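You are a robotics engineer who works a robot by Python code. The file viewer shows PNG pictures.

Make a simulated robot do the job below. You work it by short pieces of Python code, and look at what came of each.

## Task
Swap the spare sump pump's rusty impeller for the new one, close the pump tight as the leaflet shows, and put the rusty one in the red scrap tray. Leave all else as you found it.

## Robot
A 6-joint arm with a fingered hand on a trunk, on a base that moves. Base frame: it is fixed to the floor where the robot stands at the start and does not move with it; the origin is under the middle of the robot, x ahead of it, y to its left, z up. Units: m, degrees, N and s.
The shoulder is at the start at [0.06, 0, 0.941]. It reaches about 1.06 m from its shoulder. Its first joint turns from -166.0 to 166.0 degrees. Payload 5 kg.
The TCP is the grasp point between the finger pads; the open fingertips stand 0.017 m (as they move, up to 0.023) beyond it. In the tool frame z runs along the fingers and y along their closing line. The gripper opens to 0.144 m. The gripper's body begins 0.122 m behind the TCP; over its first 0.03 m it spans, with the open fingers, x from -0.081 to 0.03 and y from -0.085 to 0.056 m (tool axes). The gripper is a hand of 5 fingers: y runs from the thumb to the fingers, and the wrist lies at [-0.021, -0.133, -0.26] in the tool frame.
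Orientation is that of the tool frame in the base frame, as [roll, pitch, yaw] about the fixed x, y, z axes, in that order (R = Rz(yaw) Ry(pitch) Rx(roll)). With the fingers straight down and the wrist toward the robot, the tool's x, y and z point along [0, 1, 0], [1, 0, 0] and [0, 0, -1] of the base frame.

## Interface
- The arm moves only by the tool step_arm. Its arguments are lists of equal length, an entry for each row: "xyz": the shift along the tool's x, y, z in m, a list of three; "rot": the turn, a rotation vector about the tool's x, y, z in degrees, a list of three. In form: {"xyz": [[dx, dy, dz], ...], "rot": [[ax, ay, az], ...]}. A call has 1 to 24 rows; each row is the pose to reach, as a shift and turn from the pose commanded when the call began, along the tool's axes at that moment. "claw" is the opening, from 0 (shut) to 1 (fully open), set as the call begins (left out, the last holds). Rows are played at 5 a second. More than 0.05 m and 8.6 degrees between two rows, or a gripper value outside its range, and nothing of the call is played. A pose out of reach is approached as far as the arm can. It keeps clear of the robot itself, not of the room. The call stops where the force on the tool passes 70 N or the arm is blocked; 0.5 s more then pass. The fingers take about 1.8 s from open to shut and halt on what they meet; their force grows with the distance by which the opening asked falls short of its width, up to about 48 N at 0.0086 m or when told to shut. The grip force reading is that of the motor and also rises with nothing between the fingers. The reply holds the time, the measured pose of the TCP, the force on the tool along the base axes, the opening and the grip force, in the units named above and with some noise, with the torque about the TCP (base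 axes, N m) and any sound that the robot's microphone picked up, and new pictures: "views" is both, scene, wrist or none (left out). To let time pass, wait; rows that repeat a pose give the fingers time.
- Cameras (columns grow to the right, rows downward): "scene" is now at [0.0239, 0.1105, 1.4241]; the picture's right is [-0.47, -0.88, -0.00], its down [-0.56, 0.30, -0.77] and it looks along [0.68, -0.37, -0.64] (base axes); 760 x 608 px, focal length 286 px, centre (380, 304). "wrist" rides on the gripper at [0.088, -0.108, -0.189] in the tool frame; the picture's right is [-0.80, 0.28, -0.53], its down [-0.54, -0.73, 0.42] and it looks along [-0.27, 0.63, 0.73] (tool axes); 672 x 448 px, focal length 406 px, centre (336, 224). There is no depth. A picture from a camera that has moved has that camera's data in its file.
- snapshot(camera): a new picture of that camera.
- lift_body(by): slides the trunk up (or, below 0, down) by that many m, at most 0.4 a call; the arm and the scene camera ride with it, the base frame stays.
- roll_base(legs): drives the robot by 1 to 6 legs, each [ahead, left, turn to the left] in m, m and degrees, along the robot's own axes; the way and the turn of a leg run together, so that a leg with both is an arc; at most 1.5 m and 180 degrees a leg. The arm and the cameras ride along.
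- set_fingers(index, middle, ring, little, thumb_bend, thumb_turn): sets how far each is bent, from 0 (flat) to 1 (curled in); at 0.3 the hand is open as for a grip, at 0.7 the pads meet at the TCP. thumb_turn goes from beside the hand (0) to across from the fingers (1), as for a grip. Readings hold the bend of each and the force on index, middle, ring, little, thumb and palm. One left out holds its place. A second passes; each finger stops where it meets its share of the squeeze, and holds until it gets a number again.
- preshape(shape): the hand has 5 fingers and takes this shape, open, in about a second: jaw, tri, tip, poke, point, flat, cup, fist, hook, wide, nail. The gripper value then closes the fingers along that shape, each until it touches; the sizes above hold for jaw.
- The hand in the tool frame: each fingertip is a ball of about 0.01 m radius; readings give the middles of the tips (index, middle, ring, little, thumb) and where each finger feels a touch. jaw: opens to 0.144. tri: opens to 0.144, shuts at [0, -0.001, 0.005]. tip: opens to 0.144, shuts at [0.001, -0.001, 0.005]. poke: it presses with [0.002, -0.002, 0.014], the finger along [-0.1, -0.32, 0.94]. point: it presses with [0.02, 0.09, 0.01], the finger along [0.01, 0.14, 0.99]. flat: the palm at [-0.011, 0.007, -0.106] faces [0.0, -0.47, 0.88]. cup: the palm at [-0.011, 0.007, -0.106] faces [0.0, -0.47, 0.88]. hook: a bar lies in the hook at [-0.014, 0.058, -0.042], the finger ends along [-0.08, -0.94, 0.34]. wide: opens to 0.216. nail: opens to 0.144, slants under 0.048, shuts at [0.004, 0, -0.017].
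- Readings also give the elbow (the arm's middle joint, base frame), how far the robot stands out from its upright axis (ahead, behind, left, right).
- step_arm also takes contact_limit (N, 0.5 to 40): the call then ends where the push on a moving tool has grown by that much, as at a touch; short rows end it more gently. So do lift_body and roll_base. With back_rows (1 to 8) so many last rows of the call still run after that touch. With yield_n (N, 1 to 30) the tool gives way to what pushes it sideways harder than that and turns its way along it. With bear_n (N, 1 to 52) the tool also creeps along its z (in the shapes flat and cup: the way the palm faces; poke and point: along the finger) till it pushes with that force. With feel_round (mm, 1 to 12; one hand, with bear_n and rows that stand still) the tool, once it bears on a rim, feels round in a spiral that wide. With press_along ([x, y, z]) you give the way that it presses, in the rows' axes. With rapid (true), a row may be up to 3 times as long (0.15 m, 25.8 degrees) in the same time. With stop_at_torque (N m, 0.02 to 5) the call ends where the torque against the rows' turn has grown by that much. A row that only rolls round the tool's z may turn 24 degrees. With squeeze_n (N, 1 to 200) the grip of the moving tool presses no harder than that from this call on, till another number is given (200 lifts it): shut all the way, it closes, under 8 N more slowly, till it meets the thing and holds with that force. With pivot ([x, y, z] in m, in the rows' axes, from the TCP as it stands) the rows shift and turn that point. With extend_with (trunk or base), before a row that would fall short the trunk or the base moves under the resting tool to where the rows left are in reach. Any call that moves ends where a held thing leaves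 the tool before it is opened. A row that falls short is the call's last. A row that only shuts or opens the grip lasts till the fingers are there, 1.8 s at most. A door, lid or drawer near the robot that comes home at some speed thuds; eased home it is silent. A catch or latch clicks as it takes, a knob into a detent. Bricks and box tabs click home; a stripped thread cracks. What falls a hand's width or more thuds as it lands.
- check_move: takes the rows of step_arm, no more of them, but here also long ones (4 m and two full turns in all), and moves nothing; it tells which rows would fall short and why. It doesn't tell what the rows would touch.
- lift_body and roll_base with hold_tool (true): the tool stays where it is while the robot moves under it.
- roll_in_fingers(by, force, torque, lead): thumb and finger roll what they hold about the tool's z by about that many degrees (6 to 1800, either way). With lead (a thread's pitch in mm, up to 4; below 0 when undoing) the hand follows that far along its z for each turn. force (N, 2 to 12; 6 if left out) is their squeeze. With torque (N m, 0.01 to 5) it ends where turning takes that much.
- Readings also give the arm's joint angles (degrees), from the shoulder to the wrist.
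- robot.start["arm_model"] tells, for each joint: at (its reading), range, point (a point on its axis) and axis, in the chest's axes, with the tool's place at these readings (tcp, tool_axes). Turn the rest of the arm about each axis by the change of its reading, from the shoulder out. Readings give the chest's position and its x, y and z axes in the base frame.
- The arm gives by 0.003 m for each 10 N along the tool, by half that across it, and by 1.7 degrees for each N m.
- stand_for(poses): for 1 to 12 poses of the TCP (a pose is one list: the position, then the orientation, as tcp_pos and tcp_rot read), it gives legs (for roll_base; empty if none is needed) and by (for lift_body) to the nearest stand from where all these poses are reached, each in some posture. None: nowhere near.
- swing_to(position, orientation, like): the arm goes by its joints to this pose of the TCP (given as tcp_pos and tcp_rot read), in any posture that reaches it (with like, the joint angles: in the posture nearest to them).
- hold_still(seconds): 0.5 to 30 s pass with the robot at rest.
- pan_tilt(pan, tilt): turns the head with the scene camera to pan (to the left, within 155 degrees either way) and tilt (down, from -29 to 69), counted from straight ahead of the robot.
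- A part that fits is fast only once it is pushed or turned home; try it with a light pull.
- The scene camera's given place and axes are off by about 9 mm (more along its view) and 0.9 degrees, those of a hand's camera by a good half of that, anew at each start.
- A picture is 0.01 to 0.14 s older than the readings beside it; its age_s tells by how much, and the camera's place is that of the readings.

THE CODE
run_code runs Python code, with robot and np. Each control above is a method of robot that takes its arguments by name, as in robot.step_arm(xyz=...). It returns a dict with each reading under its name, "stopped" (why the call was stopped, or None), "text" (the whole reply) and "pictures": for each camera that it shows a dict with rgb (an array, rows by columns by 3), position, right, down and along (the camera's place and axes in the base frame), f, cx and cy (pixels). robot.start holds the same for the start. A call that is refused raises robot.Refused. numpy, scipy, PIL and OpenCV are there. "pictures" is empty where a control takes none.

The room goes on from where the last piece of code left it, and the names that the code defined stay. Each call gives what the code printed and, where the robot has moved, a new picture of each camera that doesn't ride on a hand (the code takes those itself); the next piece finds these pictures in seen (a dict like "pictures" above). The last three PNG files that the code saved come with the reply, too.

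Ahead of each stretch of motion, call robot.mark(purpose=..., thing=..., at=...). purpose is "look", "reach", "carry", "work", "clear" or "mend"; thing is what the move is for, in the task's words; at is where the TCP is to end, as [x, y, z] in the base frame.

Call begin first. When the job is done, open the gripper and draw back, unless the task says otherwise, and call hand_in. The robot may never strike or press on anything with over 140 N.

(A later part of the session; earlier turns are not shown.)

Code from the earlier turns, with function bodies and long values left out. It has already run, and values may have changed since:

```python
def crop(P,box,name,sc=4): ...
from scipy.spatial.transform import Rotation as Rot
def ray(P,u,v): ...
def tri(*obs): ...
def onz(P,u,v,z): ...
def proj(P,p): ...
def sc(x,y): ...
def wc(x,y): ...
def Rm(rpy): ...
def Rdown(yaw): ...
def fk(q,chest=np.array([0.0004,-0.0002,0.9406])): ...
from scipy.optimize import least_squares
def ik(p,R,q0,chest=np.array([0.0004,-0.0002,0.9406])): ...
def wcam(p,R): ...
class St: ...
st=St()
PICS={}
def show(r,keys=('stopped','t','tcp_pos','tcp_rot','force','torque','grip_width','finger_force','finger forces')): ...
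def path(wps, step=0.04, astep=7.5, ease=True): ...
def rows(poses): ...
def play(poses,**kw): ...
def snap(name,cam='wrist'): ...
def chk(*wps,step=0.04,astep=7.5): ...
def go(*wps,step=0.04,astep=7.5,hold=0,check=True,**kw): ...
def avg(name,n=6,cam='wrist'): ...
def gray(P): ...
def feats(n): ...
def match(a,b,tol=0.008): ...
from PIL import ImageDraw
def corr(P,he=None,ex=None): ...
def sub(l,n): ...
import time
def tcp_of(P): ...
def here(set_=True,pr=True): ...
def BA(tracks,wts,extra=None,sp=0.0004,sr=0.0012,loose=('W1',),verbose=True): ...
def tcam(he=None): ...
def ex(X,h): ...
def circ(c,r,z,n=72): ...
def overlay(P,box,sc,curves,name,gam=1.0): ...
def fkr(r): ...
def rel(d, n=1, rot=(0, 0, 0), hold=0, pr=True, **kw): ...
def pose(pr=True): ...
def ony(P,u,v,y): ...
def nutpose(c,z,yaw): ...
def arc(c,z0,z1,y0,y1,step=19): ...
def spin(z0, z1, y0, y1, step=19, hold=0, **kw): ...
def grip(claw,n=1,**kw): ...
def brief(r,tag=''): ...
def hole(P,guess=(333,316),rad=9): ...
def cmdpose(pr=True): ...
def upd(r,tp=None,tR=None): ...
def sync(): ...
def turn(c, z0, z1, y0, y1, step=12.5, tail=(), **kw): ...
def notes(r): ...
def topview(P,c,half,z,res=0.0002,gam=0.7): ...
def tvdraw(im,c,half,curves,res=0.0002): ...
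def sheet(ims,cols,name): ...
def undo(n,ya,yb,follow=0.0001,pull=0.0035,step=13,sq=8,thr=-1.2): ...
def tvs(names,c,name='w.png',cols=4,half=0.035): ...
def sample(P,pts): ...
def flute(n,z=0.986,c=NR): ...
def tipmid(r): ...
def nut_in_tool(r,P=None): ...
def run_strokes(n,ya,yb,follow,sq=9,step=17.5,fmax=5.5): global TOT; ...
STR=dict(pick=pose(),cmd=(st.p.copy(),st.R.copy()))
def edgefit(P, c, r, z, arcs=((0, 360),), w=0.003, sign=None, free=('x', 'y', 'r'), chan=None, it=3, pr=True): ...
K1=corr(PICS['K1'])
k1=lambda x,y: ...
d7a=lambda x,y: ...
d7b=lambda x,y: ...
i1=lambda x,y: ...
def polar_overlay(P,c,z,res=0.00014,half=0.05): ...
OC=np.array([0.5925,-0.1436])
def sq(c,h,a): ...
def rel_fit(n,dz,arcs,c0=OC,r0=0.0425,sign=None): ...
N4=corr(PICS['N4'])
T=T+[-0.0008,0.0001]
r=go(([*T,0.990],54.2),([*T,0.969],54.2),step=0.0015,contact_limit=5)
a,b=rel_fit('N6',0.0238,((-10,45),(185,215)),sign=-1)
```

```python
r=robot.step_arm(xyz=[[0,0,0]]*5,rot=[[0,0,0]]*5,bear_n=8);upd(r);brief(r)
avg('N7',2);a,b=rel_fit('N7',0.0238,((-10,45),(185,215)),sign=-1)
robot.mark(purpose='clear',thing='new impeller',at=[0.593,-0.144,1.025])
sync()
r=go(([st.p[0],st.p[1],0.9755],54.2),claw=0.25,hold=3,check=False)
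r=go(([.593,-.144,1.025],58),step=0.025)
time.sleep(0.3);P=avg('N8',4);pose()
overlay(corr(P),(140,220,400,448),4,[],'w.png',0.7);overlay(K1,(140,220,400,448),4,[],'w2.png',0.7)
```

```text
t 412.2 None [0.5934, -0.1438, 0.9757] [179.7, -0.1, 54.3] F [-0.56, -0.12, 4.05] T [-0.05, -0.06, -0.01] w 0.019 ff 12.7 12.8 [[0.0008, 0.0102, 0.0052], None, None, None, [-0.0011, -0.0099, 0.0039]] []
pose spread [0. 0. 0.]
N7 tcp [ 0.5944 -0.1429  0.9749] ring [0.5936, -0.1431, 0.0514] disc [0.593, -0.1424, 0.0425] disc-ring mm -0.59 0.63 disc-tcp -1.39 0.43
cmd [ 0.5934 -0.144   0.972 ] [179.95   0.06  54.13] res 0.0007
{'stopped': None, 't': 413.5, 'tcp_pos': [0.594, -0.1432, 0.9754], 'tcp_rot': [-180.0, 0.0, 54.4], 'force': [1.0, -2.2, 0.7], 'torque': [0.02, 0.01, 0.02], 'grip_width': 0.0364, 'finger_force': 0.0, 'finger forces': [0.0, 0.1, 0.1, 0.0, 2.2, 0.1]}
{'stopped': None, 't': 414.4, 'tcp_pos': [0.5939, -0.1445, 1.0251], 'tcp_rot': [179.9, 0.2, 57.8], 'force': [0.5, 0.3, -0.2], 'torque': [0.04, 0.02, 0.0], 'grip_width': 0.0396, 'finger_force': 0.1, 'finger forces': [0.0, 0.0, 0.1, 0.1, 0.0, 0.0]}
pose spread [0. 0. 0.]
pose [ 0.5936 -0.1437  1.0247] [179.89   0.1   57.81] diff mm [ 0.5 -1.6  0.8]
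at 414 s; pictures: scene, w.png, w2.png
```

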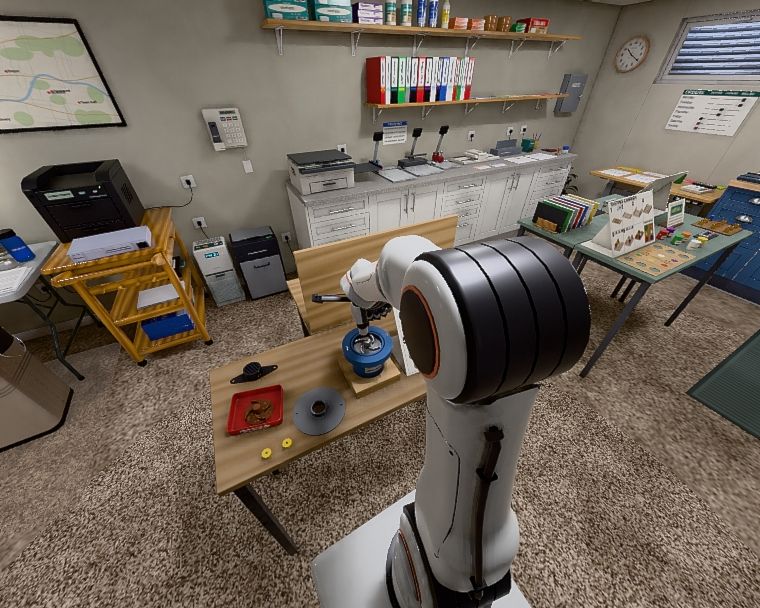

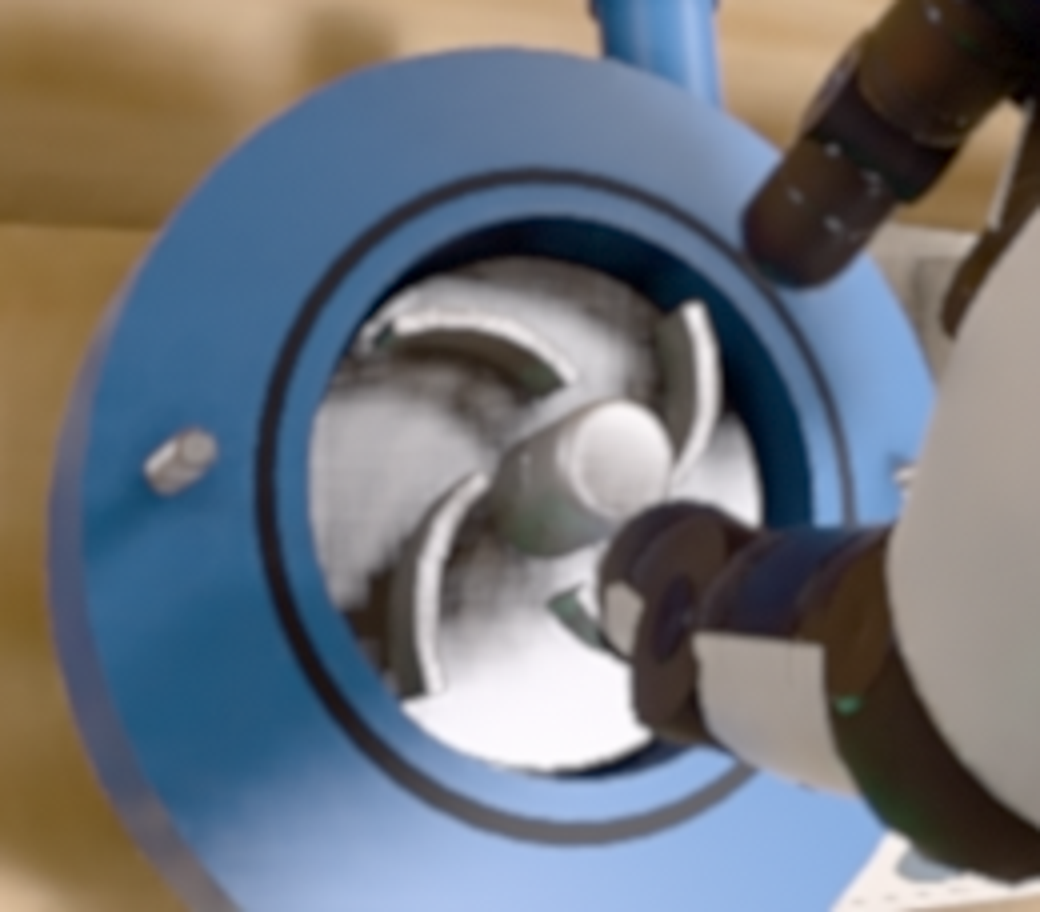

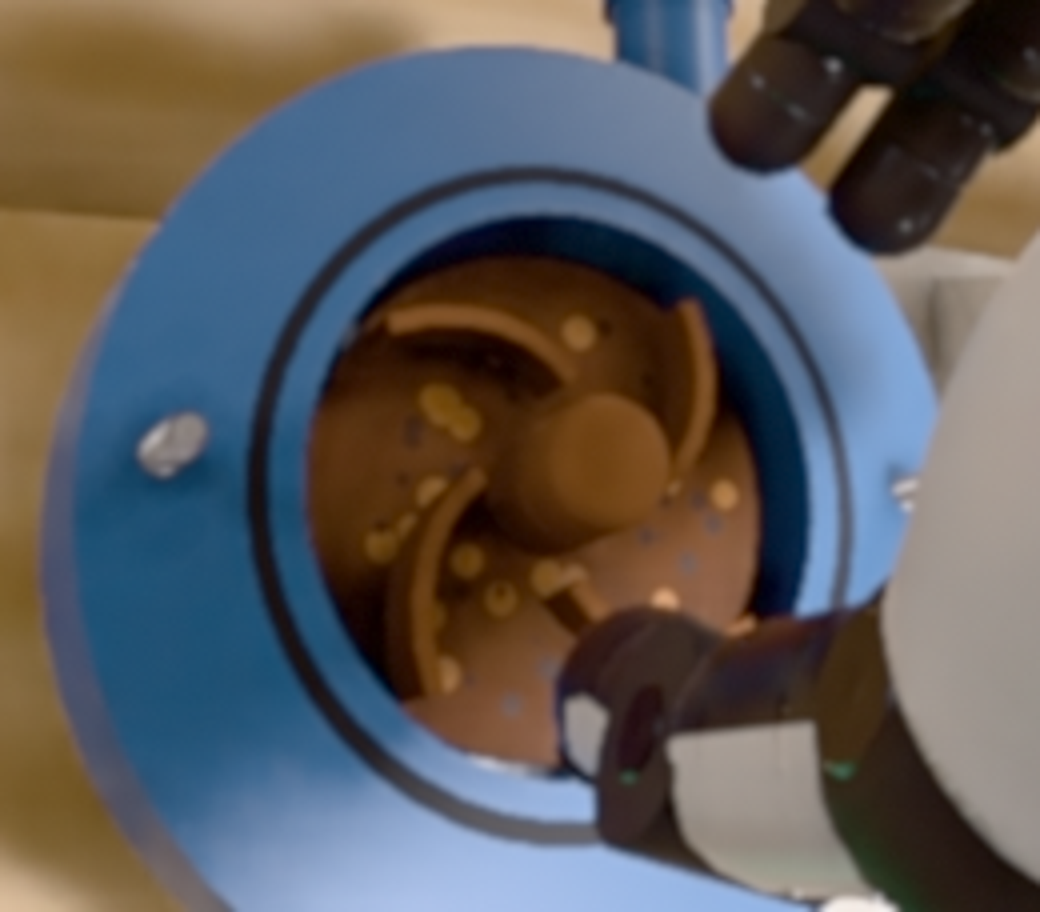

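```python
ims=[];RING={}
for n in ('K1','K2','K3','N4','N5','N6','N8','K4'):
    P=corr(PICS[n])
    a=edgefit(P,OC,0.0515,0.9645,arcs=((-10,200),) if n!='K4' else ((-60,150),),w=0.002,sign=-1,free=('x','y','z'),pr=False);RING[n]=a
    c=np.array([a['x'],a['y']]);th=np.radians(85);s=c+0.0675*np.array([np.cos(th),np.sin(th)])
    im=topview(P,s,0.012,a['z']+0.0145,res=0.00006,gam=0.9)
    foot=[onz(P,*proj(P,q),a['z']+0.0145) for q in circ(s,0.003,a['z'])]
    tvdraw(im,s,0.012,[(circ(s,0.003,0),'red'),(foot,'lime')],res=0.00006);ImageDraw.Draw(im).text((5,5),n,fill='yellow');ims.append(im)
    print(n,{k:round(float(v),4) for k,v in a.items()})
sheet(ims,4,'w.png')
```

```text
K1 {'x': 0.593, 'y': -0.1443, 'r': 0.0515, 'z': 0.9645}
K2 {'x': 0.5933, 'y': -0.1445, 'r': 0.0515, 'z': 0.9635}
K3 {'x': 0.5916, 'y': -0.1447, 'r': 0.0515, 'z': 0.9651}
N4 {'x': 0.5934, 'y': -0.1441, 'r': 0.0515, 'z': 0.9654}
N5 {'x': 0.5918, 'y': -0.1441, 'r': 0.0515, 'z': 0.9631}
N6 {'x': 0.5939, 'y': -0.1437, 'r': 0.0515, 'z': 0.9632}
N8 {'x': 0.593, 'y': -0.1432, 'r': 0.0515, 'z': 0.9649}
K4 {'x': 0.5929, 'y': -0.1435, 'r': 0.0515, 'z': 0.965}
at 414 s; pictures: w.png
```

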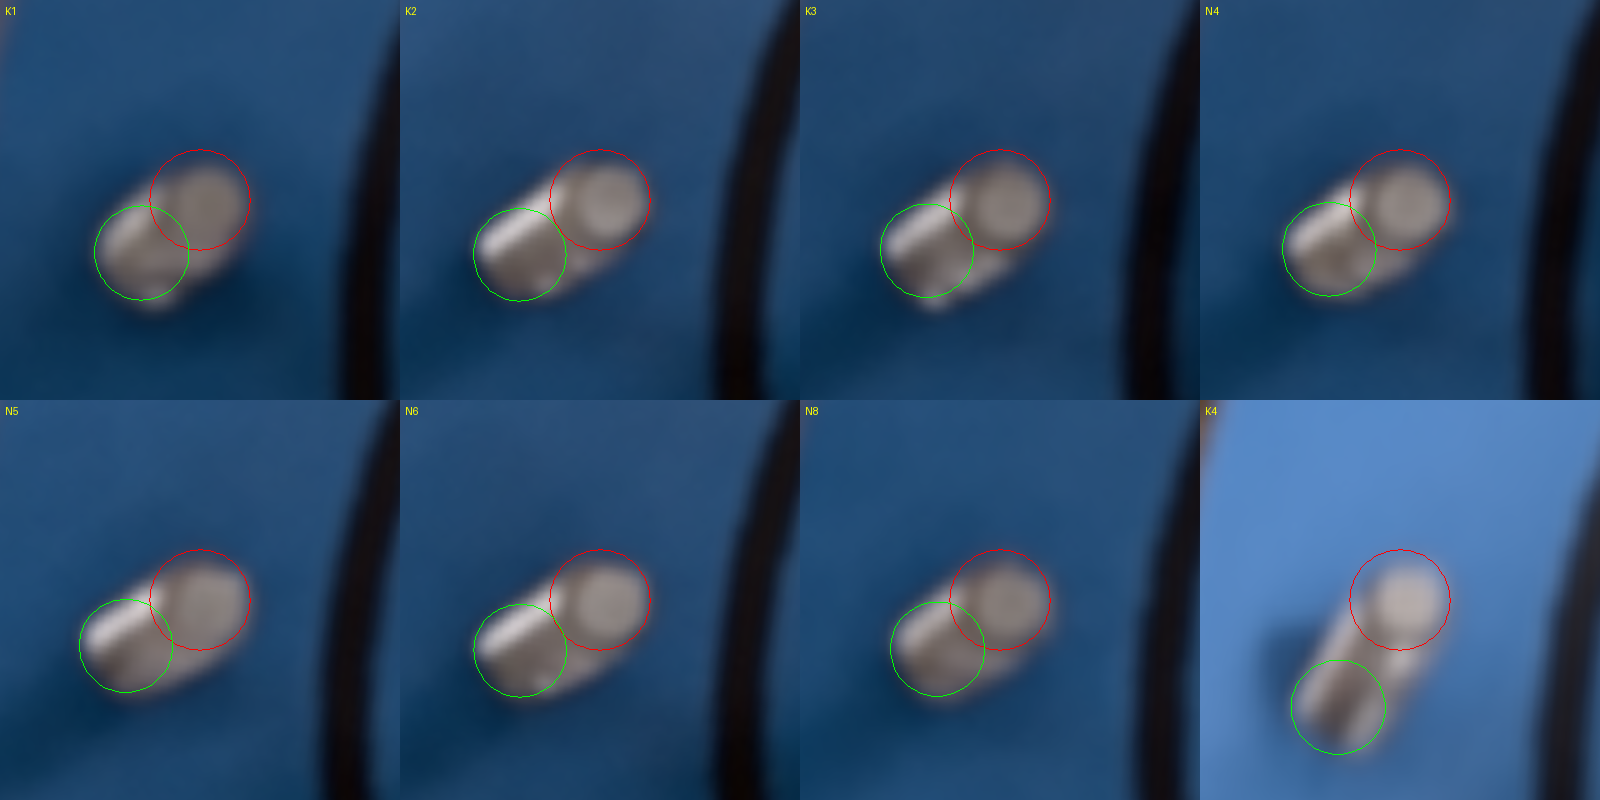

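```python
PCn=np.array([0.5929,-0.1440]);AZ=85.15;RS=0.0669
robot.mark(purpose='reach',thing='cover',at=[0.54,0.0557,0.842])
r=robot.preshape(shape='tri');upd(r,st.p,st.R)
CP=np.array([0.5398,0.0557])
r=go(([.57,-.04,1.025],55),([.545,.045,.97],51),([*CP,.89],50),([*CP,.853],50),step=0.04,claw=0.47)
time.sleep(0.2);P=avg('E1',2);pose()
ci=edgefit(corr(P),CP,0.019,0.841,arcs=((-110,120),),sign=1);print('off',np.array([ci['x'],ci['y']])-tcp_of(P)[0][:2])
off=np.array([ci['x'],ci['y']])-tcp_of(P)[0][:2]
P7=PICS['D7'];ci7=edgefit(corr(P7),CP,0.019,0.841,arcs=((-110,120),),sign=1);print('off at release',np.array([ci7['x'],ci7['y']])-tcp_of(P7)[0][:2])
overlay(corr(P),(160,200,420,448),4,[(circ((ci['x'],ci['y']),ci['r'],.841),'red')],'w.png',0.7)
```

```text
{'stopped': None, 't': 418.0, 'tcp_pos': [0.5401, 0.0545, 0.852], 'tcp_rot': [-180.0, -0.1, 50.0], 'force': [-0.5, 0.7, 1.0], 'torque': [0.02, -0.02, 0.01], 'grip_width': 0.0676, 'finger_force': 0.1, 'finger forces': [0.0, 0.1, 0.1, 0.1, 0.0, 0.0]}
pose spread [0. 0. 0.]
pose [0.5398 0.0548 0.8513] [-179.96   -0.08   49.99] diff mm [ 0.7 -0.6  1.3]
{'x': 0.539, 'y': 0.0577, 'r': 0.0191, 'z': 0.841} med 0.08
off [-0.0004  0.0026]
{'x': 0.5384, 'y': 0.0588, 'r': 0.019, 'z': 0.841} med 0.07
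off at release [-0.0012  0.0033]
at 418 s; pictures: scene, w.png
```

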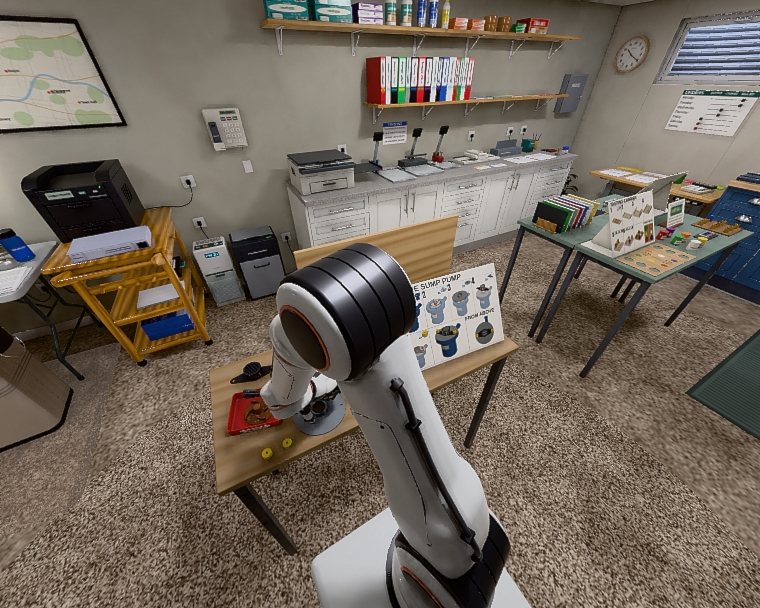

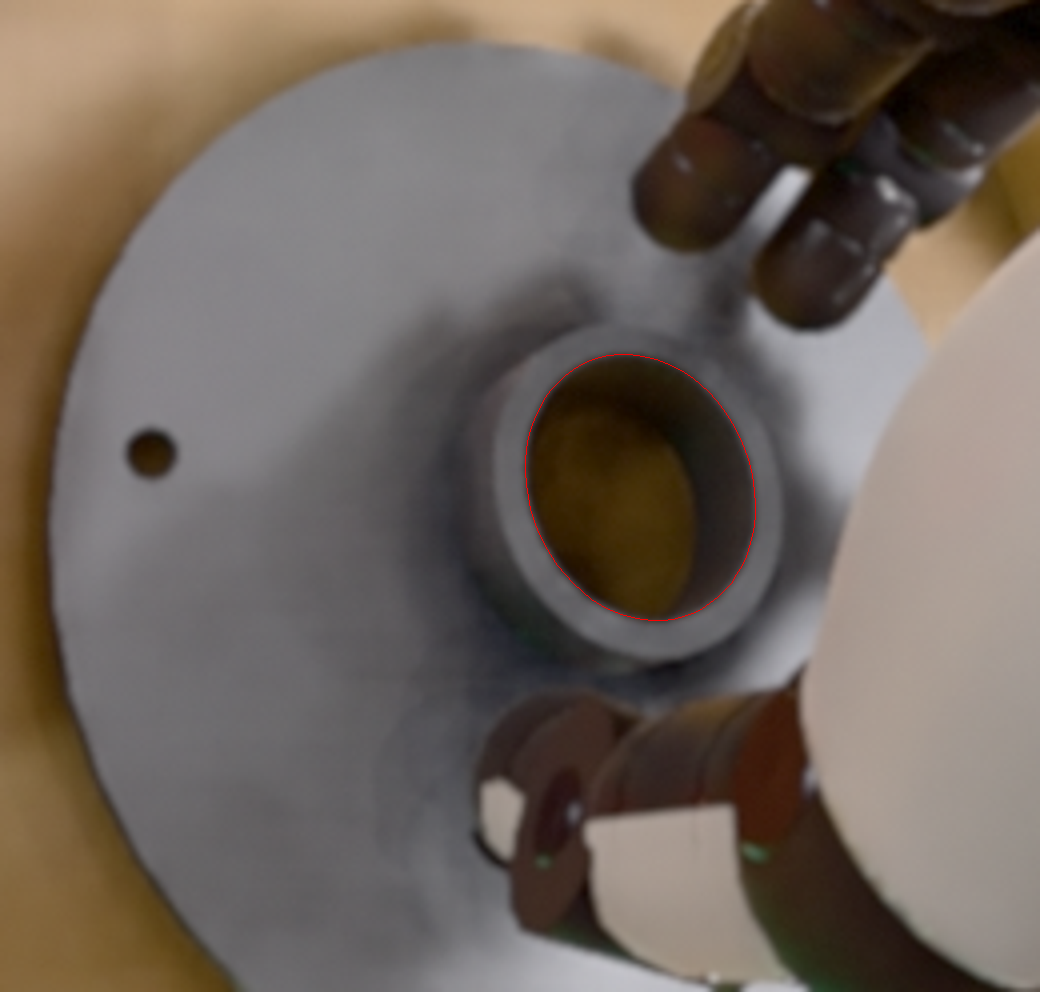

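```python
r=go(([*CP,.838],50),step=0.0017,contact_limit=2.5);pose()
r=grip(0,1,squeeze_n=25);brief(r);avg('E2',2)
robot.mark(purpose='carry',thing='cover',at=[0.593,-0.144,0.986])
r=go(([*CP,.865],50),([*CP,.98],50),([.555,.01,1.03],53),([.59,-.13,1.032],58.5),([*PCn,1.012],59),step=0.035,hold=1);brief(r)
time.sleep(0.3);P=avg('E3',4);pose()
overlay(corr(P),(120,180,420,448),4,[],'w.png',0.7)
```

```text
{'stopped': "stopped in row 9: the force on the tool changed by as much as was asked; the commanded pose now lies on the row's line, as far along as the tool got", 't': 420.3, 'tcp_pos': [0.5395, 0.0566, 0.8414], 'tcp_rot': [-180.0, -0.1, 50.0], 'force': [-0.6, 0.2, -0.7], 'torque': [-0.01, 0.0, -0.02], 'grip_width': 0.068, 'finger_force': 0.1, 'finger forces': [0.0, 0.1, 0.0, 0.1, 0.0, 0.1]}
pose [0.54   0.0565 0.841 ] [179.97  -0.14  50.01] diff mm [-1.   0.3  0.8]
 t 422.7 None [0.5394, 0.0562, 0.8412] [179.9, -0.1, 50.0] F [0.22, 0.22, 0.2] T [-0.04, -0.03, 0.03] w 0.0402 ff 12.3 22.2 [[0.0092, 0.0231, 0.0059], [-0.0088, 0.0235, 0.0056], None, None, [0.0013, -0.0232, 0.0036]] []
pose spread [0. 0. 0.]
{'stopped': None, 't': 426.6, 'tcp_pos': [0.5912, -0.1438, 1.012], 'tcp_rot': [179.9, 0.1, 58.9], 'force': [0.1, -0.2, -5.6], 'torque': [0.02, 0.02, -0.02], 'grip_width': 0.0395, 'finger_force': 24.5, 'finger forces': [12.0, 11.1, 0.0, 0.1, 21.3, 0.1]}
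 t 426.6 None [0.5912, -0.1438, 1.012] [179.9, 0.1, 58.9] F [0.1, -0.2, -5.6] T [0.02, 0.02, -0.02] w 0.0395 ff 12.0 21.3 [[0.0091, 0.0227, 0.0055], [-0.0091, 0.024, 0.005], None, None, [0.0022, -0.0224, 0.0039]] []
pose spread [0. 0. 0.]
pose [ 0.5919 -0.1444  1.0115] [179.9    0.08  58.92] diff mm [-1.4  1.2  1. ]
at 427 s; pictures: scene, w.png
```

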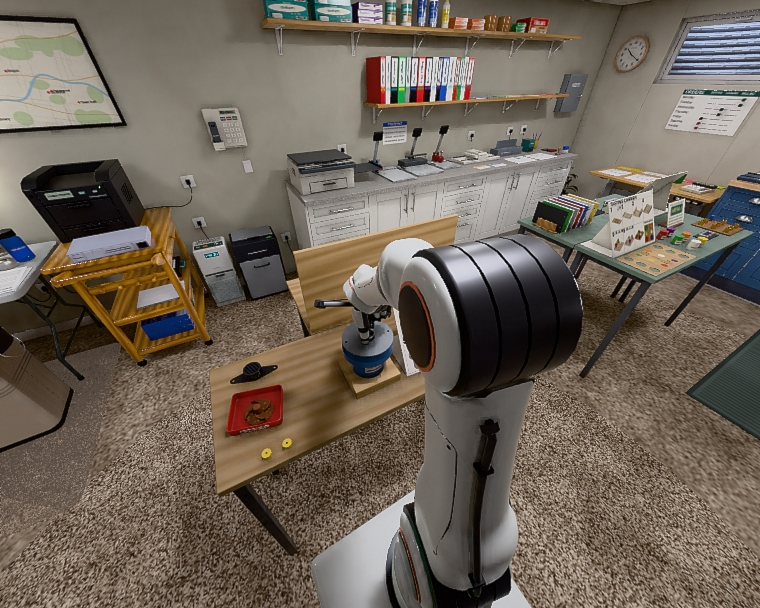

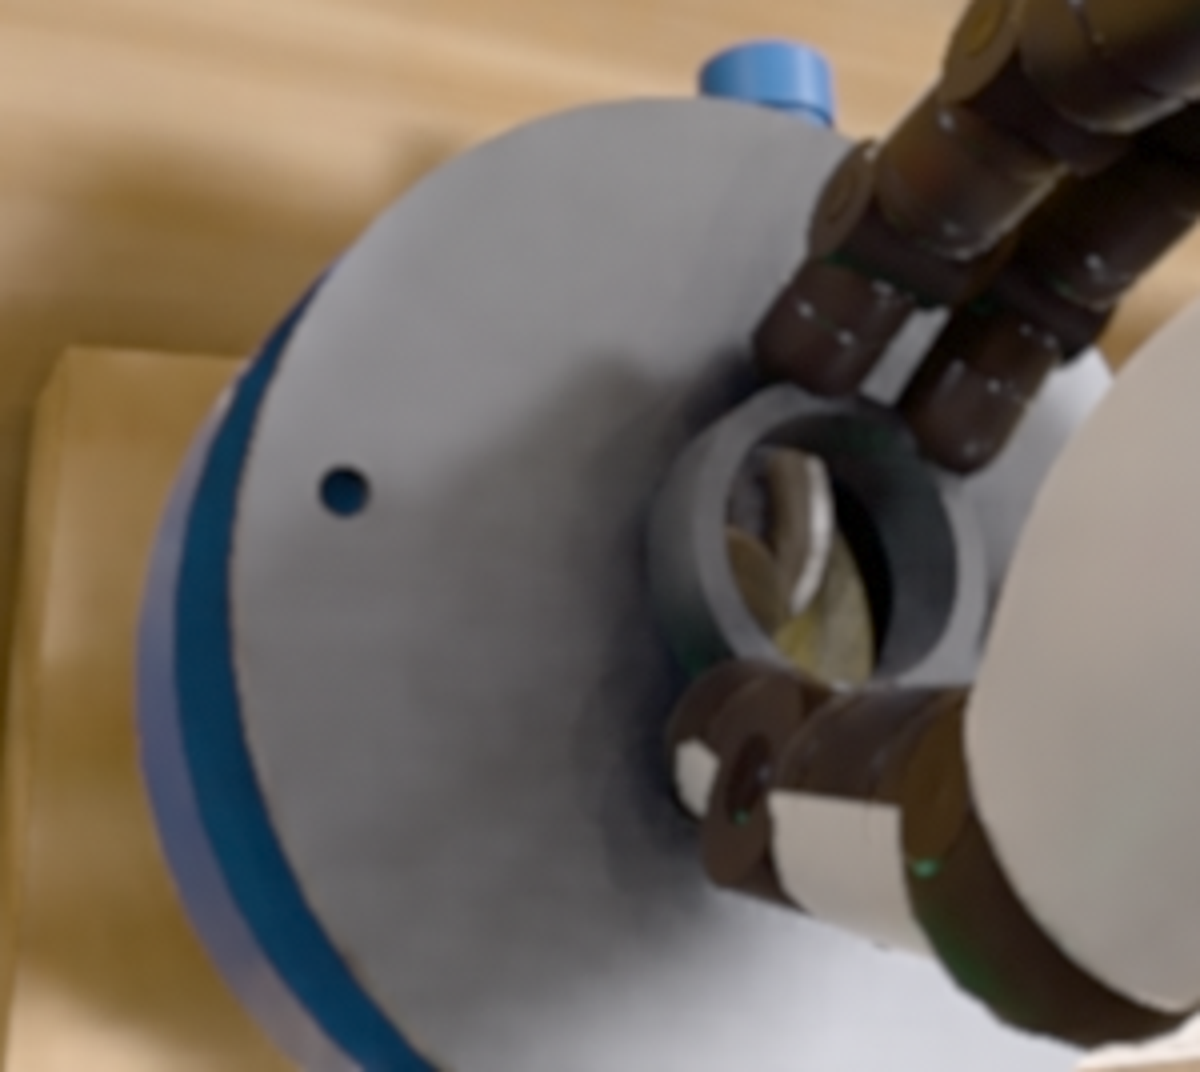

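```python
from scipy.ndimage import gaussian_filter1d as gf
def objpose(x): return np.array(x[:3]),Rot.from_euler('xyz',x[3:6],degrees=True).as_matrix()
def modelfit(P,x0,circles,free=(0,1,2,3,4,5),ws=(0.003,0.002,0.0012,0.001),prior=None,extra_free=None,pr=True,name=None,box=(120,180,420,448)):
    # circles: (cx,cy,z,r,[arcs in object degrees],sign,step)
    x=np.array(x0,float);free=list(free)
    for w in ws:
        p,R=objpose(x);obs=[]
        for k,(cx,cy,z,r_,arcs,sign,stp) in enumerate(circles):
            a=np.radians(np.concatenate([np.arange(lo,hi,stp) for lo,hi in arcs]));ww=min(w,0.7*r_)
            rr=r_+np.linspace(-ww,ww,41)
            L=np.stack([cx+np.outer(np.cos(a),rr),cy+np.outer(np.sin(a),rr),np.full((len(a),41),z)],-1);Wp=L@R.T+p
            s=sample(P,Wp);g=gf(s,max(0.0003/(2*ww/40),1),axis=1,order=1,mode='nearest')
            m=np.linalg.norm(g,axis=2) if sign is None else sign*g.sum(2)
            j=m[:,2:-2].argmax(1)+2;obs.append(np.array([proj(P,e) for e in Wp[np.arange(len(a)),j]]))
        def f(v):
            y=x.copy();y[free]=v;p,R=objpose(y);out=[];o=R.T@(P['position']-p)
            for (cx,cy,z,r_,*_),uv in zip(circles,obs):
                d=(P['along']+np.outer((uv[:,0]-P['cx'])/P['f'],P['right'])+np.outer((uv[:,1]-P['cy'])/P['f'],P['down']))@R
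                Q=o+d*((z-o[2])/d[:,2])[:,None];out.append((np.hypot(Q[:,0]-cx,Q[:,1]-cy)-r_)*1000)
            if prior is not None: out.append(0.15*(y-x0)[free]/np.array(prior)[free])
            return np.concatenate(out)
        sol=least_squares(f,x[free],loss='cauchy',f_scale=0.25,x_scale=np.array([.001]*3+[1]*3)[free]);x[free]=sol.x
    if pr: print('fit',x[:3].round(4),x[3:].round(2),'med',np.median(np.abs(sol.fun)).round(3))
    if name:
        p,R=objpose(x);overlay(P,box,4,[(circ((c[0],c[1]),c[3],c[2])@R.T+p,'red') for c in circles],name,0.7)
    return x
def covermodel(rc=0.078,hc=0.0155,hole=True,arcs=((-95,70),)):
    m=[(0,0,0,rc,arcs,None,2.0),(0,0,hc,0.019,((0,360),),1,6.0)]
    if hole: m.append((RS,0,0,0.0036,((0,360),),1,15.0))
    return m
for hc in (0.014,0.015,0.016):
  for rc in (0.0775,0.078):
    print(hc,rc,end=' ');modelfit(corr(PICS['E1']),[.5395,.0565,.825,0,0,75],covermodel(rc,hc,arcs=((-95,-5),)))
```

```text
0.014 0.0775 fit [0.5389 0.058  0.8276] [ 0.03 -0.12 72.98] med 0.092
0.014 0.078 fit [0.539  0.0573 0.8267] [ 0.12  0.29 72.72] med 0.115
0.015 0.0775 fit [0.5391 0.0579 0.8264] [-0.6  -0.21 72.52] med 0.093
0.015 0.078 fit [0.5391 0.0572 0.8255] [-0.51  0.18 72.64] med 0.12
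0.016 0.0775 fit [0.5393 0.0577 0.8252] [-1.21 -0.36 72.48] med 0.105
0.016 0.078 fit [0.5393 0.057  0.8242] [-1.14  0.03 72.41] med 0.144
at 427 s; pictures: none, as the robot has not moved
```

```python
CM=[(0,0,0,0.078,((-100,-15),),None,2.0),(0,0,-0.004,0.078,((25,85),),None,2.0),(0,0,0.0143,0.019,((0,360),),1,6.0),(RS,0,0,0.0036,((0,360),),1,15.0)]
x1=modelfit(corr(PICS['E1']),[.5395,.0575,.826,0,0,72.6],CM)
x2=modelfit(corr(PICS['D2']),[.593,-.144,.9685,0,0,85],CM[:3],free=(0,1,2,3,4))
E3=corr(PICS['E3']);tp,tR=tcp_of(PICS['E3'])
x3=modelfit(E3,[tp[0],tp[1],tp[2]-0.016,0,0,79],CM,ws=(0.004,0.003,0.002,0.0012,0.001),name='w.png');print(tp)
# housing outer rim radius from the open-pump pictures
for n in ('K1','N4','N8'):
    a=RING[n];edgefit(corr(PICS[n]),(a['x'],a['y']),0.078,a['z'],arcs=((-20,50),),w=0.002,free=('r',))
    edgefit(corr(PICS[n]),(a['x'],a['y']),0.078,a['z']-0.03,arcs=((95,150),),w=0.004,free=('z',))
```

```text
fit [0.5396 0.0564 0.8249] [-0.33  0.01 73.08] med 0.207
fit [ 0.5915 -0.1419  0.9711] [-0.32  0.29 85.  ] med 0.118
fit [ 0.5924 -0.1444  0.9956] [-0.1   1.02 79.37] med 0.192
[ 0.5926 -0.145   1.011 ]
{'x': 0.593, 'y': -0.1443, 'r': 0.0789, 'z': 0.9645} med 0.2
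{'x': 0.593, 'y': -0.1443, 'r': 0.078, 'z': 0.938} med 0.19
{'x': 0.5934, 'y': -0.1441, 'r': 0.0786, 'z': 0.9654} med 0.25
{'x': 0.5934, 'y': -0.1441, 'r': 0.078, 'z': 0.9392} med 0.13
{'x': 0.593, 'y': -0.1432, 'r': 0.0786, 'z': 0.9649} med 0.25
{'x': 0.593, 'y': -0.1432, 'r': 0.078, 'z': 0.9382} med 0.13
at 427 s; pictures: w.png
```

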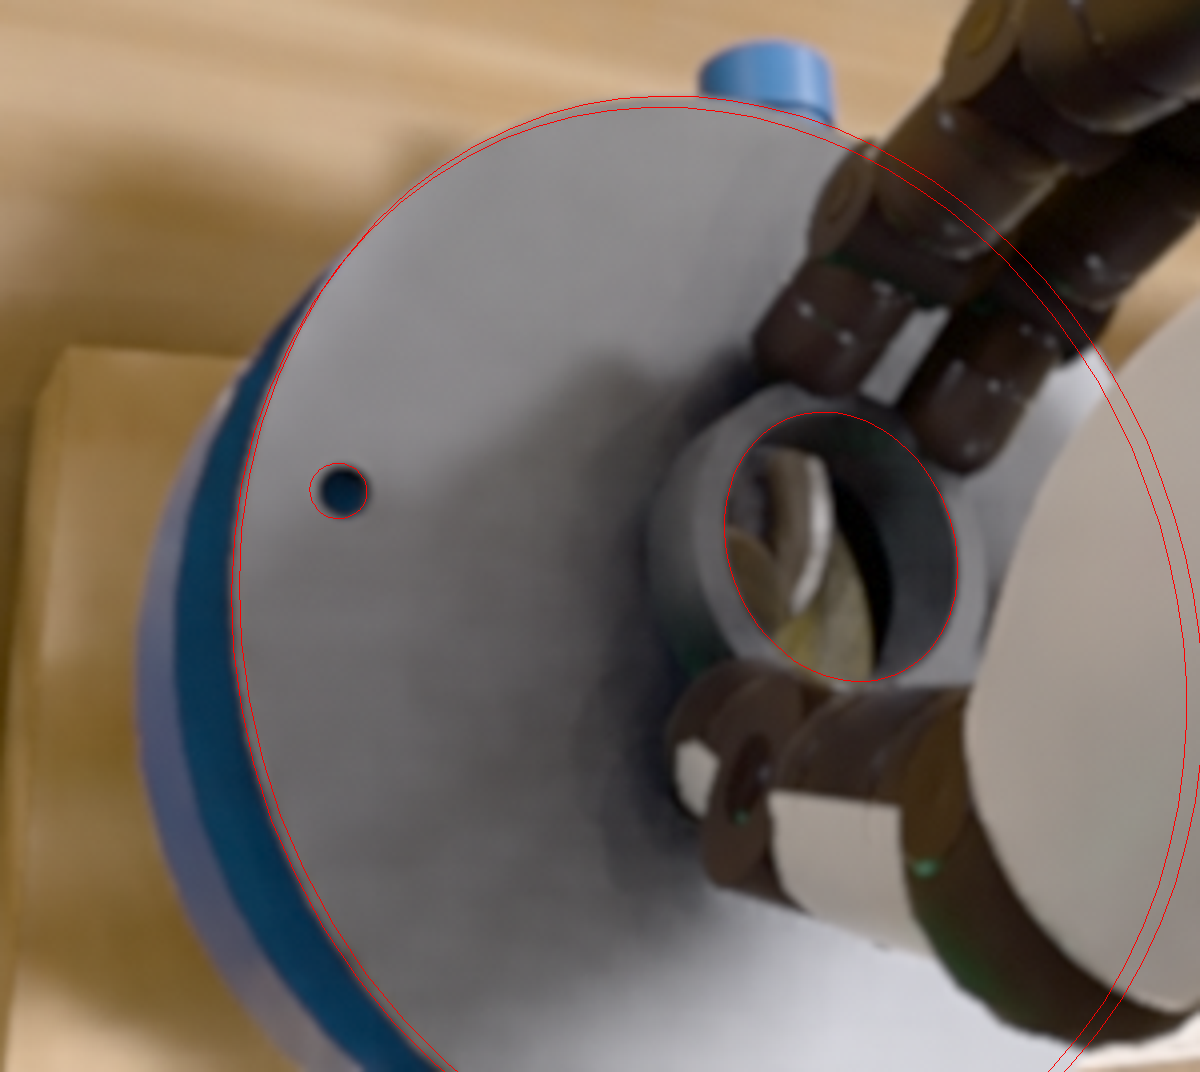

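```python
T=PCn+[0.0005,-0.0002]
r=go(([*T,1.002],64.8),step=0.003,astep=2,contact_limit=3)
time.sleep(0.3);P=avg('E4',6);pose()
E4=corr(P);tp,tR=tcp_of(P)
CM=[(0,0,0,0.0783,((-100,-15),),None,2.0),(0,0,-0.003,0.0783,((25,85),),None,2.0),(0,0,0.0143,0.019,((0,360),),1,6.0)]
x4=modelfit(E4,[tp[0],tp[1],tp[2]-0.016,0,0,85],CM,free=(0,1,2,3,4));print(tp)
HM=[(0,0,0,0.078,((0,75),),None,2.0),(0,0,-0.0264,0.078,((10,65),),None,2.0)]
h4=modelfit(E4,[*PCn,0.9645,0,0,85],HM,free=(0,1),ws=(0.002,0.0015))
h0=modelfit(corr(PICS['N8']),[RING['N8']['x'],RING['N8']['y'],RING['N8']['z'],0,0,85],HM,free=(0,1),ws=(0.002,0.0015));print(RING['N8'])
s=PCn+RS*np.array([np.cos(np.radians(AZ)),np.sin(np.radians(AZ))])
overlay(E4,(190,290,230,335),20,[(circ(s,.0022,.979),'red'),(circ(s,.0036,tp[2]-0.016),'lime')],'w.png',0.6)
overlay(E4,(120,180,420,448),4,[(circ(h4,.078,.9645),'cyan')],'w2.png',0.7)
```

```text
{'stopped': None, 't': 427.9, 'tcp_pos': [0.5934, -0.146, 1.0028], 'tcp_rot': [179.9, 0.1, 64.4], 'force': [0.4, 0.4, -5.0], 'torque': [0.03, 0.03, 0.01], 'grip_width': 0.0395, 'finger_force': 25.1, 'finger forces': [12.1, 11.1, 0.0, 0.0, 21.2, 0.0]}
pose spread [0. 0. 0.]
pose [ 0.5946 -0.1453  1.002 ] [179.92   0.03  64.52] diff mm [-2.3 -1.3  1.6]
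fit [ 0.5954 -0.1442  0.9857] [ 0.24  1.26 85.  ] med 0.09
[ 0.5957 -0.1447  1.0012]
fit [ 0.5959 -0.1433  0.9645] [ 0.  0. 85.] med 0.404
fit [ 0.5937 -0.1425  0.9649] [ 0.  0. 85.] med 0.369
{'x': np.float64(0.5929870614910252), 'y': np.float64(-0.14316446327407273), 'r': 0.0515, 'z': np.float64(0.9648840246422657)}
at 428 s; pictures: scene, w.png, w2.png
```

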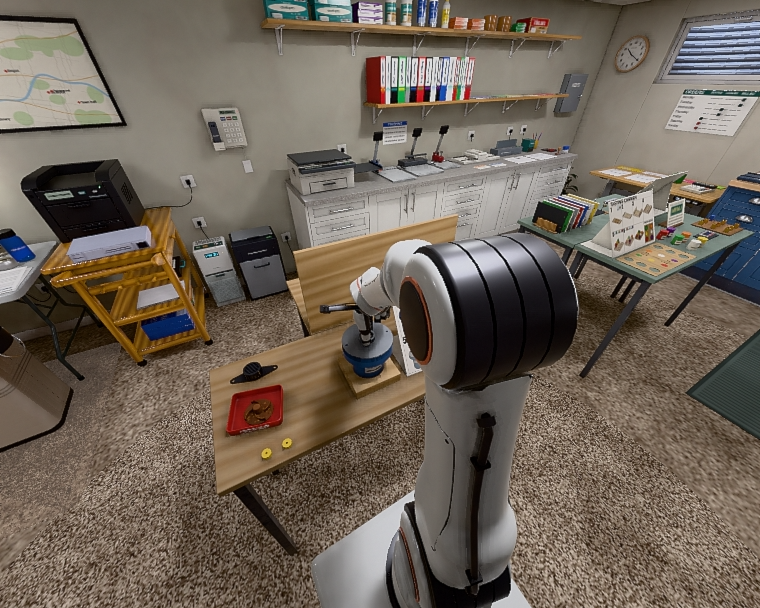

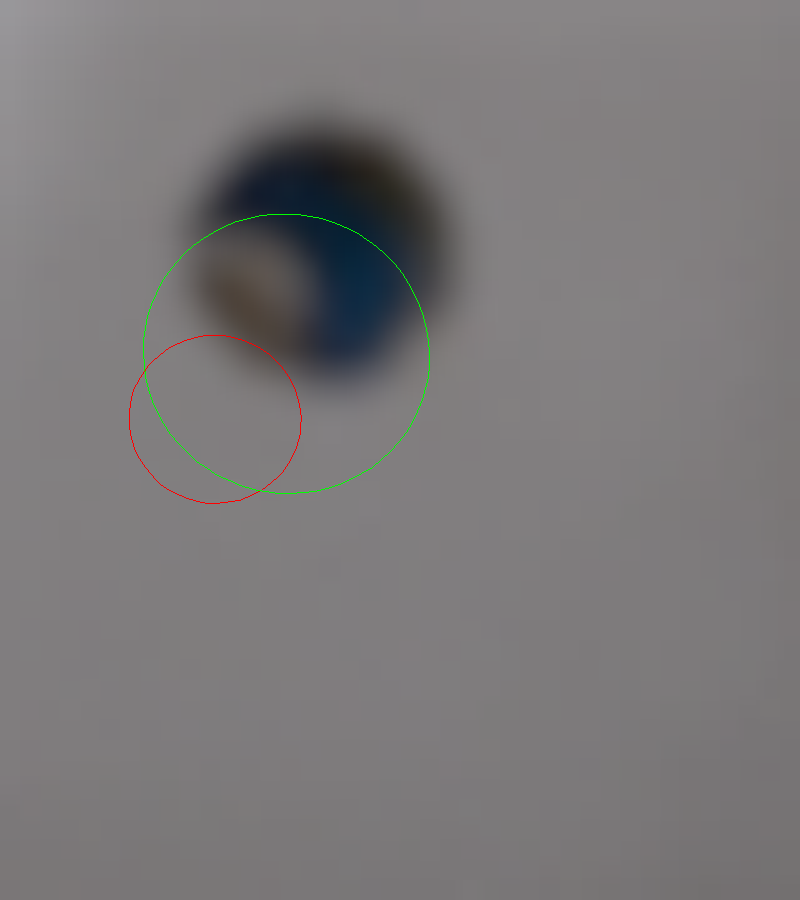

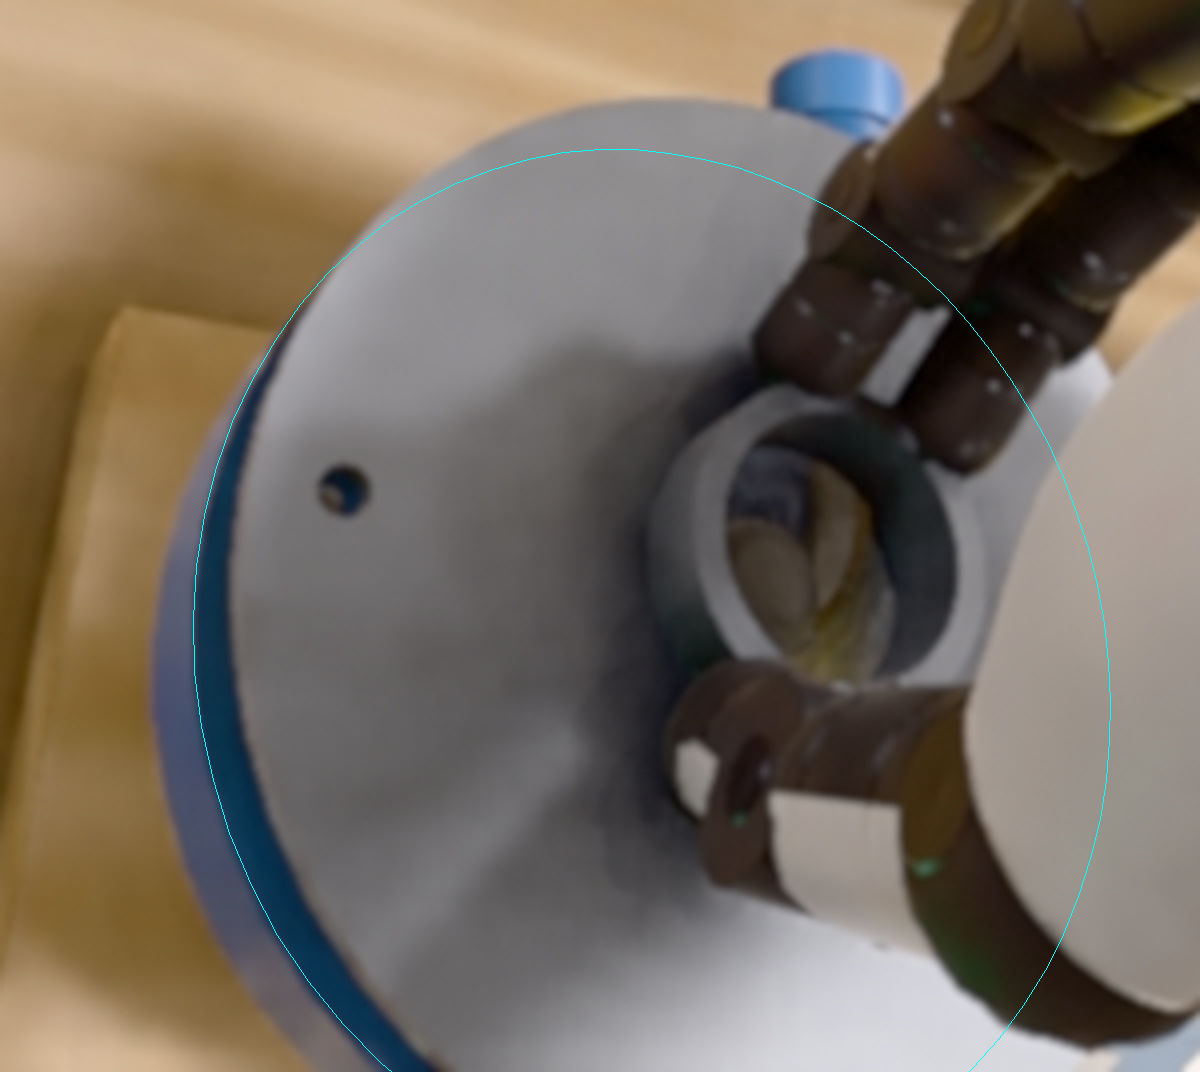

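```python
robot.mark(purpose='work',thing='cover',at=[0.5934,-0.1445,0.985])
r=go(([*T,0.978],64.8),step=0.0014,contact_limit=6.5);brief(r)
P=avg('E5',3);pose()
overlay(corr(P),(120,180,420,448),4,[],'w.png',0.7)
```

```text
{'stopped': "stopped in row 16: the force on the tool changed by as much as was asked; the commanded pose now lies on the row's line, as far along as the tool got", 't': 431.6, 'tcp_pos': [0.5942, -0.1445, 0.9859], 'tcp_rot': [179.8, 0.1, 64.4], 'force': [0.1, 2.3, -3.1], 'torque': [0.0, -0.04, 0.02], 'grip_width': 0.0392, 'finger_force': 25.2, 'finger forces': [12.4, 11.9, 0.1, 0.0, 23.1, 0.0]}
 t 431.6 stopped in row 16: the force on the tool changed by as much as was asked; the commanded pose now lies on the row's line, as far along as the tool got [0.5942, -0.1445, 0.9859] [179.8, 0.1, 64.4] F [0.1, 2.3, -3.1] T [0.0, -0.04, 0.02] w 0.0392 ff 12.4 23.1 [[0.0091, 0.0233, 0.005], [-0.0107, 0.0233, 0.0045], None, None, [0.0011, -0.0235, 0.0036]] []
pose spread [0. 0. 0.]
pose [ 0.5936 -0.1438  0.9853] [179.78   0.06  64.55] diff mm [ 1.1 -1.4  1.1]
at 432 s; pictures: scene, w.png
```

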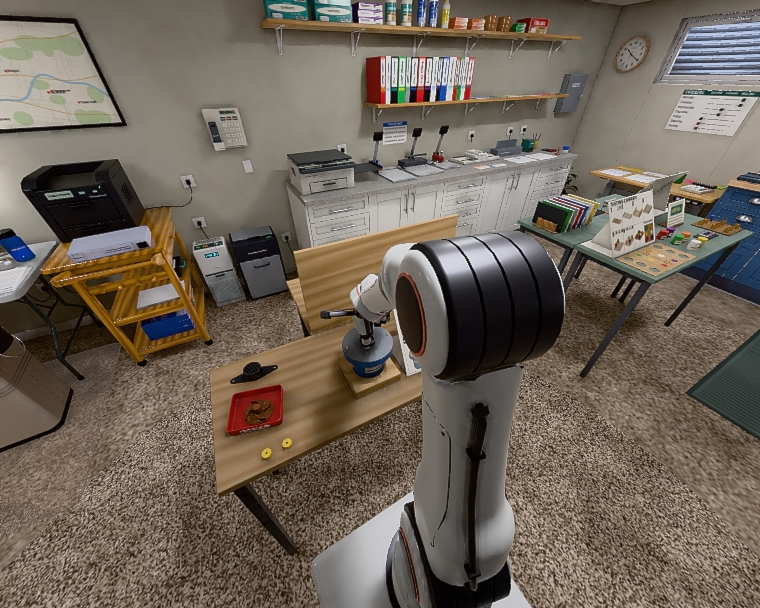

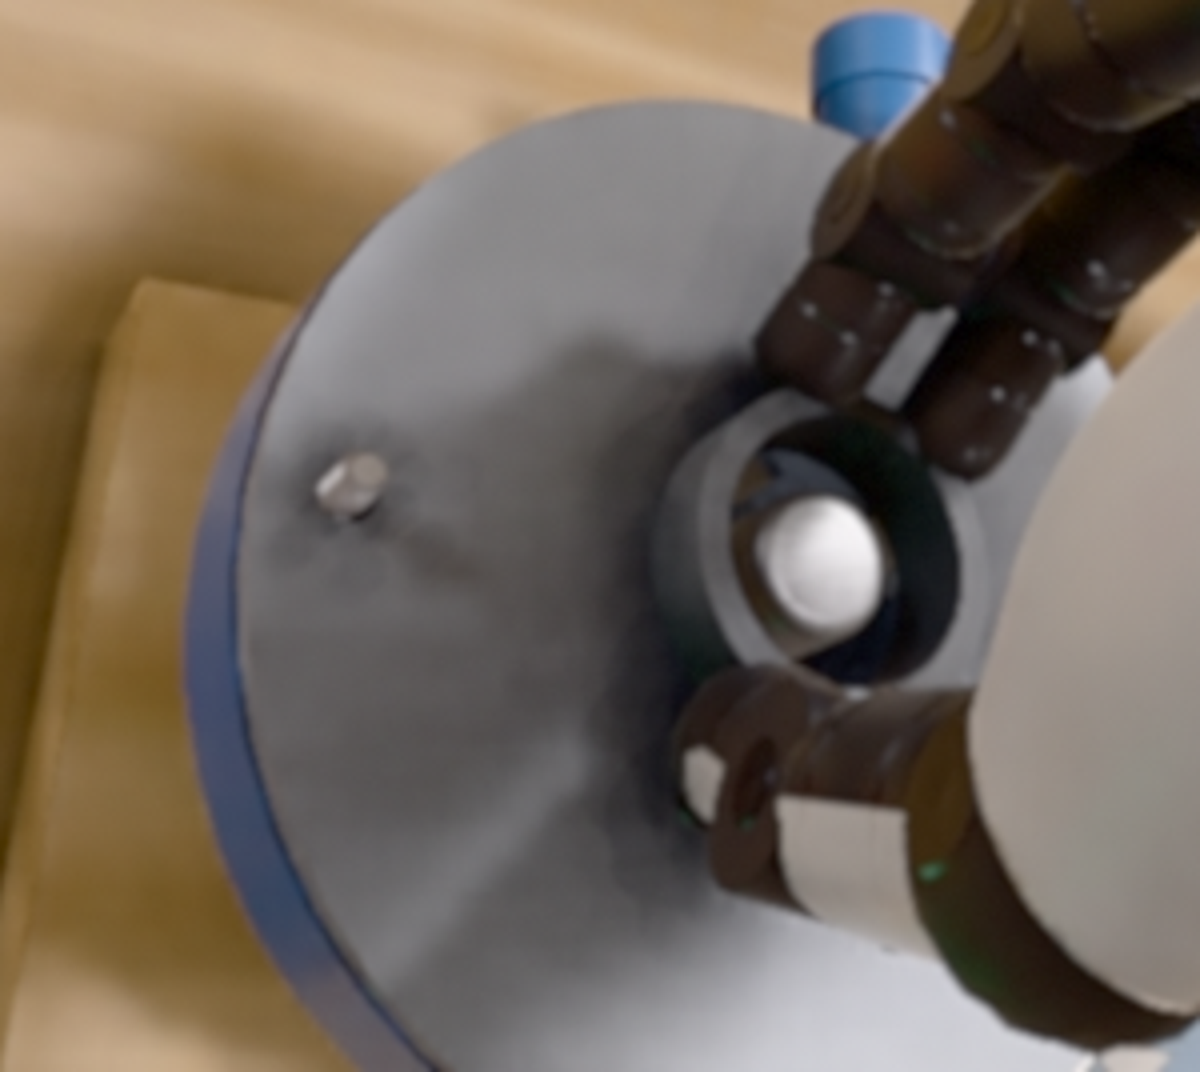

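```python
robot.mark(purpose='clear',thing='cover',at=[0.593,-0.144,1.035])
r=grip(0.50);brief(r);sync()
r=go(([.593,-.144,1.04],61),step=0.025,claw=0.55)
time.sleep(0.3);P=avg('E6',4);pose()
overlay(corr(P),(120,200,420,448),4,[],'w.png',0.7)
robot.mark(purpose='reach',thing='strainer',at=[0.781,0.2,0.845])
SP=STR['putcmd'][0][:2]+[0.0003,0]
r=go(([.66,.02,1.03],60),([.76,.17,.94],60),([*SP,.895],60),([*SP,.8455],60),step=0.04)
time.sleep(0.2);P=avg('F1',3);pose()
overlay(corr(P),(120,200,420,448),3,[],'w2.png',0.6);overlay(corr(PICS['C6']),(120,200,420,448),3,[],'w3.png',0.6)
```

```text
t 433.4 None [0.5919, -0.1443, 0.9845] [179.8, 0.1, 64.4] F [0.35, 0.67, 0.37] T [-0.02, 0.0, 0.01] w 0.0728 ff 0.0 0.1 [None, [-0.0179, 0.0435, 0.0173], None, None, None] []
cmd [ 0.5934 -0.1445  0.9857] [-180.     -0.02   64.82] res 0.0012
{'stopped': None, 't': 434.5, 'tcp_pos': [0.5926, -0.1443, 1.04], 'tcp_rot': [-179.9, 0.0, 61.0], 'force': [0.2, -0.8, -0.3], 'torque': [0.0, 0.02, 0.03], 'grip_width': 0.0788, 'finger_force': 0.1, 'finger forces': [0.0, 0.1, 0.0, 0.0, 0.0, 0.1]}
pose spread [0. 0. 0.]
pose [ 0.5931 -0.1442  1.0403] [-179.91    0.     61.06] diff mm [-1.  -0.2 -0.7]
{'stopped': None, 't': 438.6, 'tcp_pos': [0.7816, 0.1988, 0.8439], 'tcp_rot': [-179.9, 0.0, 60.1], 'force': [-0.6, 0.0, 0.6], 'torque': [0.03, -0.03, 0.0], 'grip_width': 0.0788, 'finger_force': 0.0, 'finger forces': [0.0, 0.0, 0.0, 0.1, 0.0, 0.0]}
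pose spread [0. 0. 0.]
pose [0.7819 0.1989 0.8437] [-179.95   -0.12   60.16] diff mm [-0.6 -0.3  0.4]
at 439 s; pictures: scene, w.png, w2.png, w3.png
```

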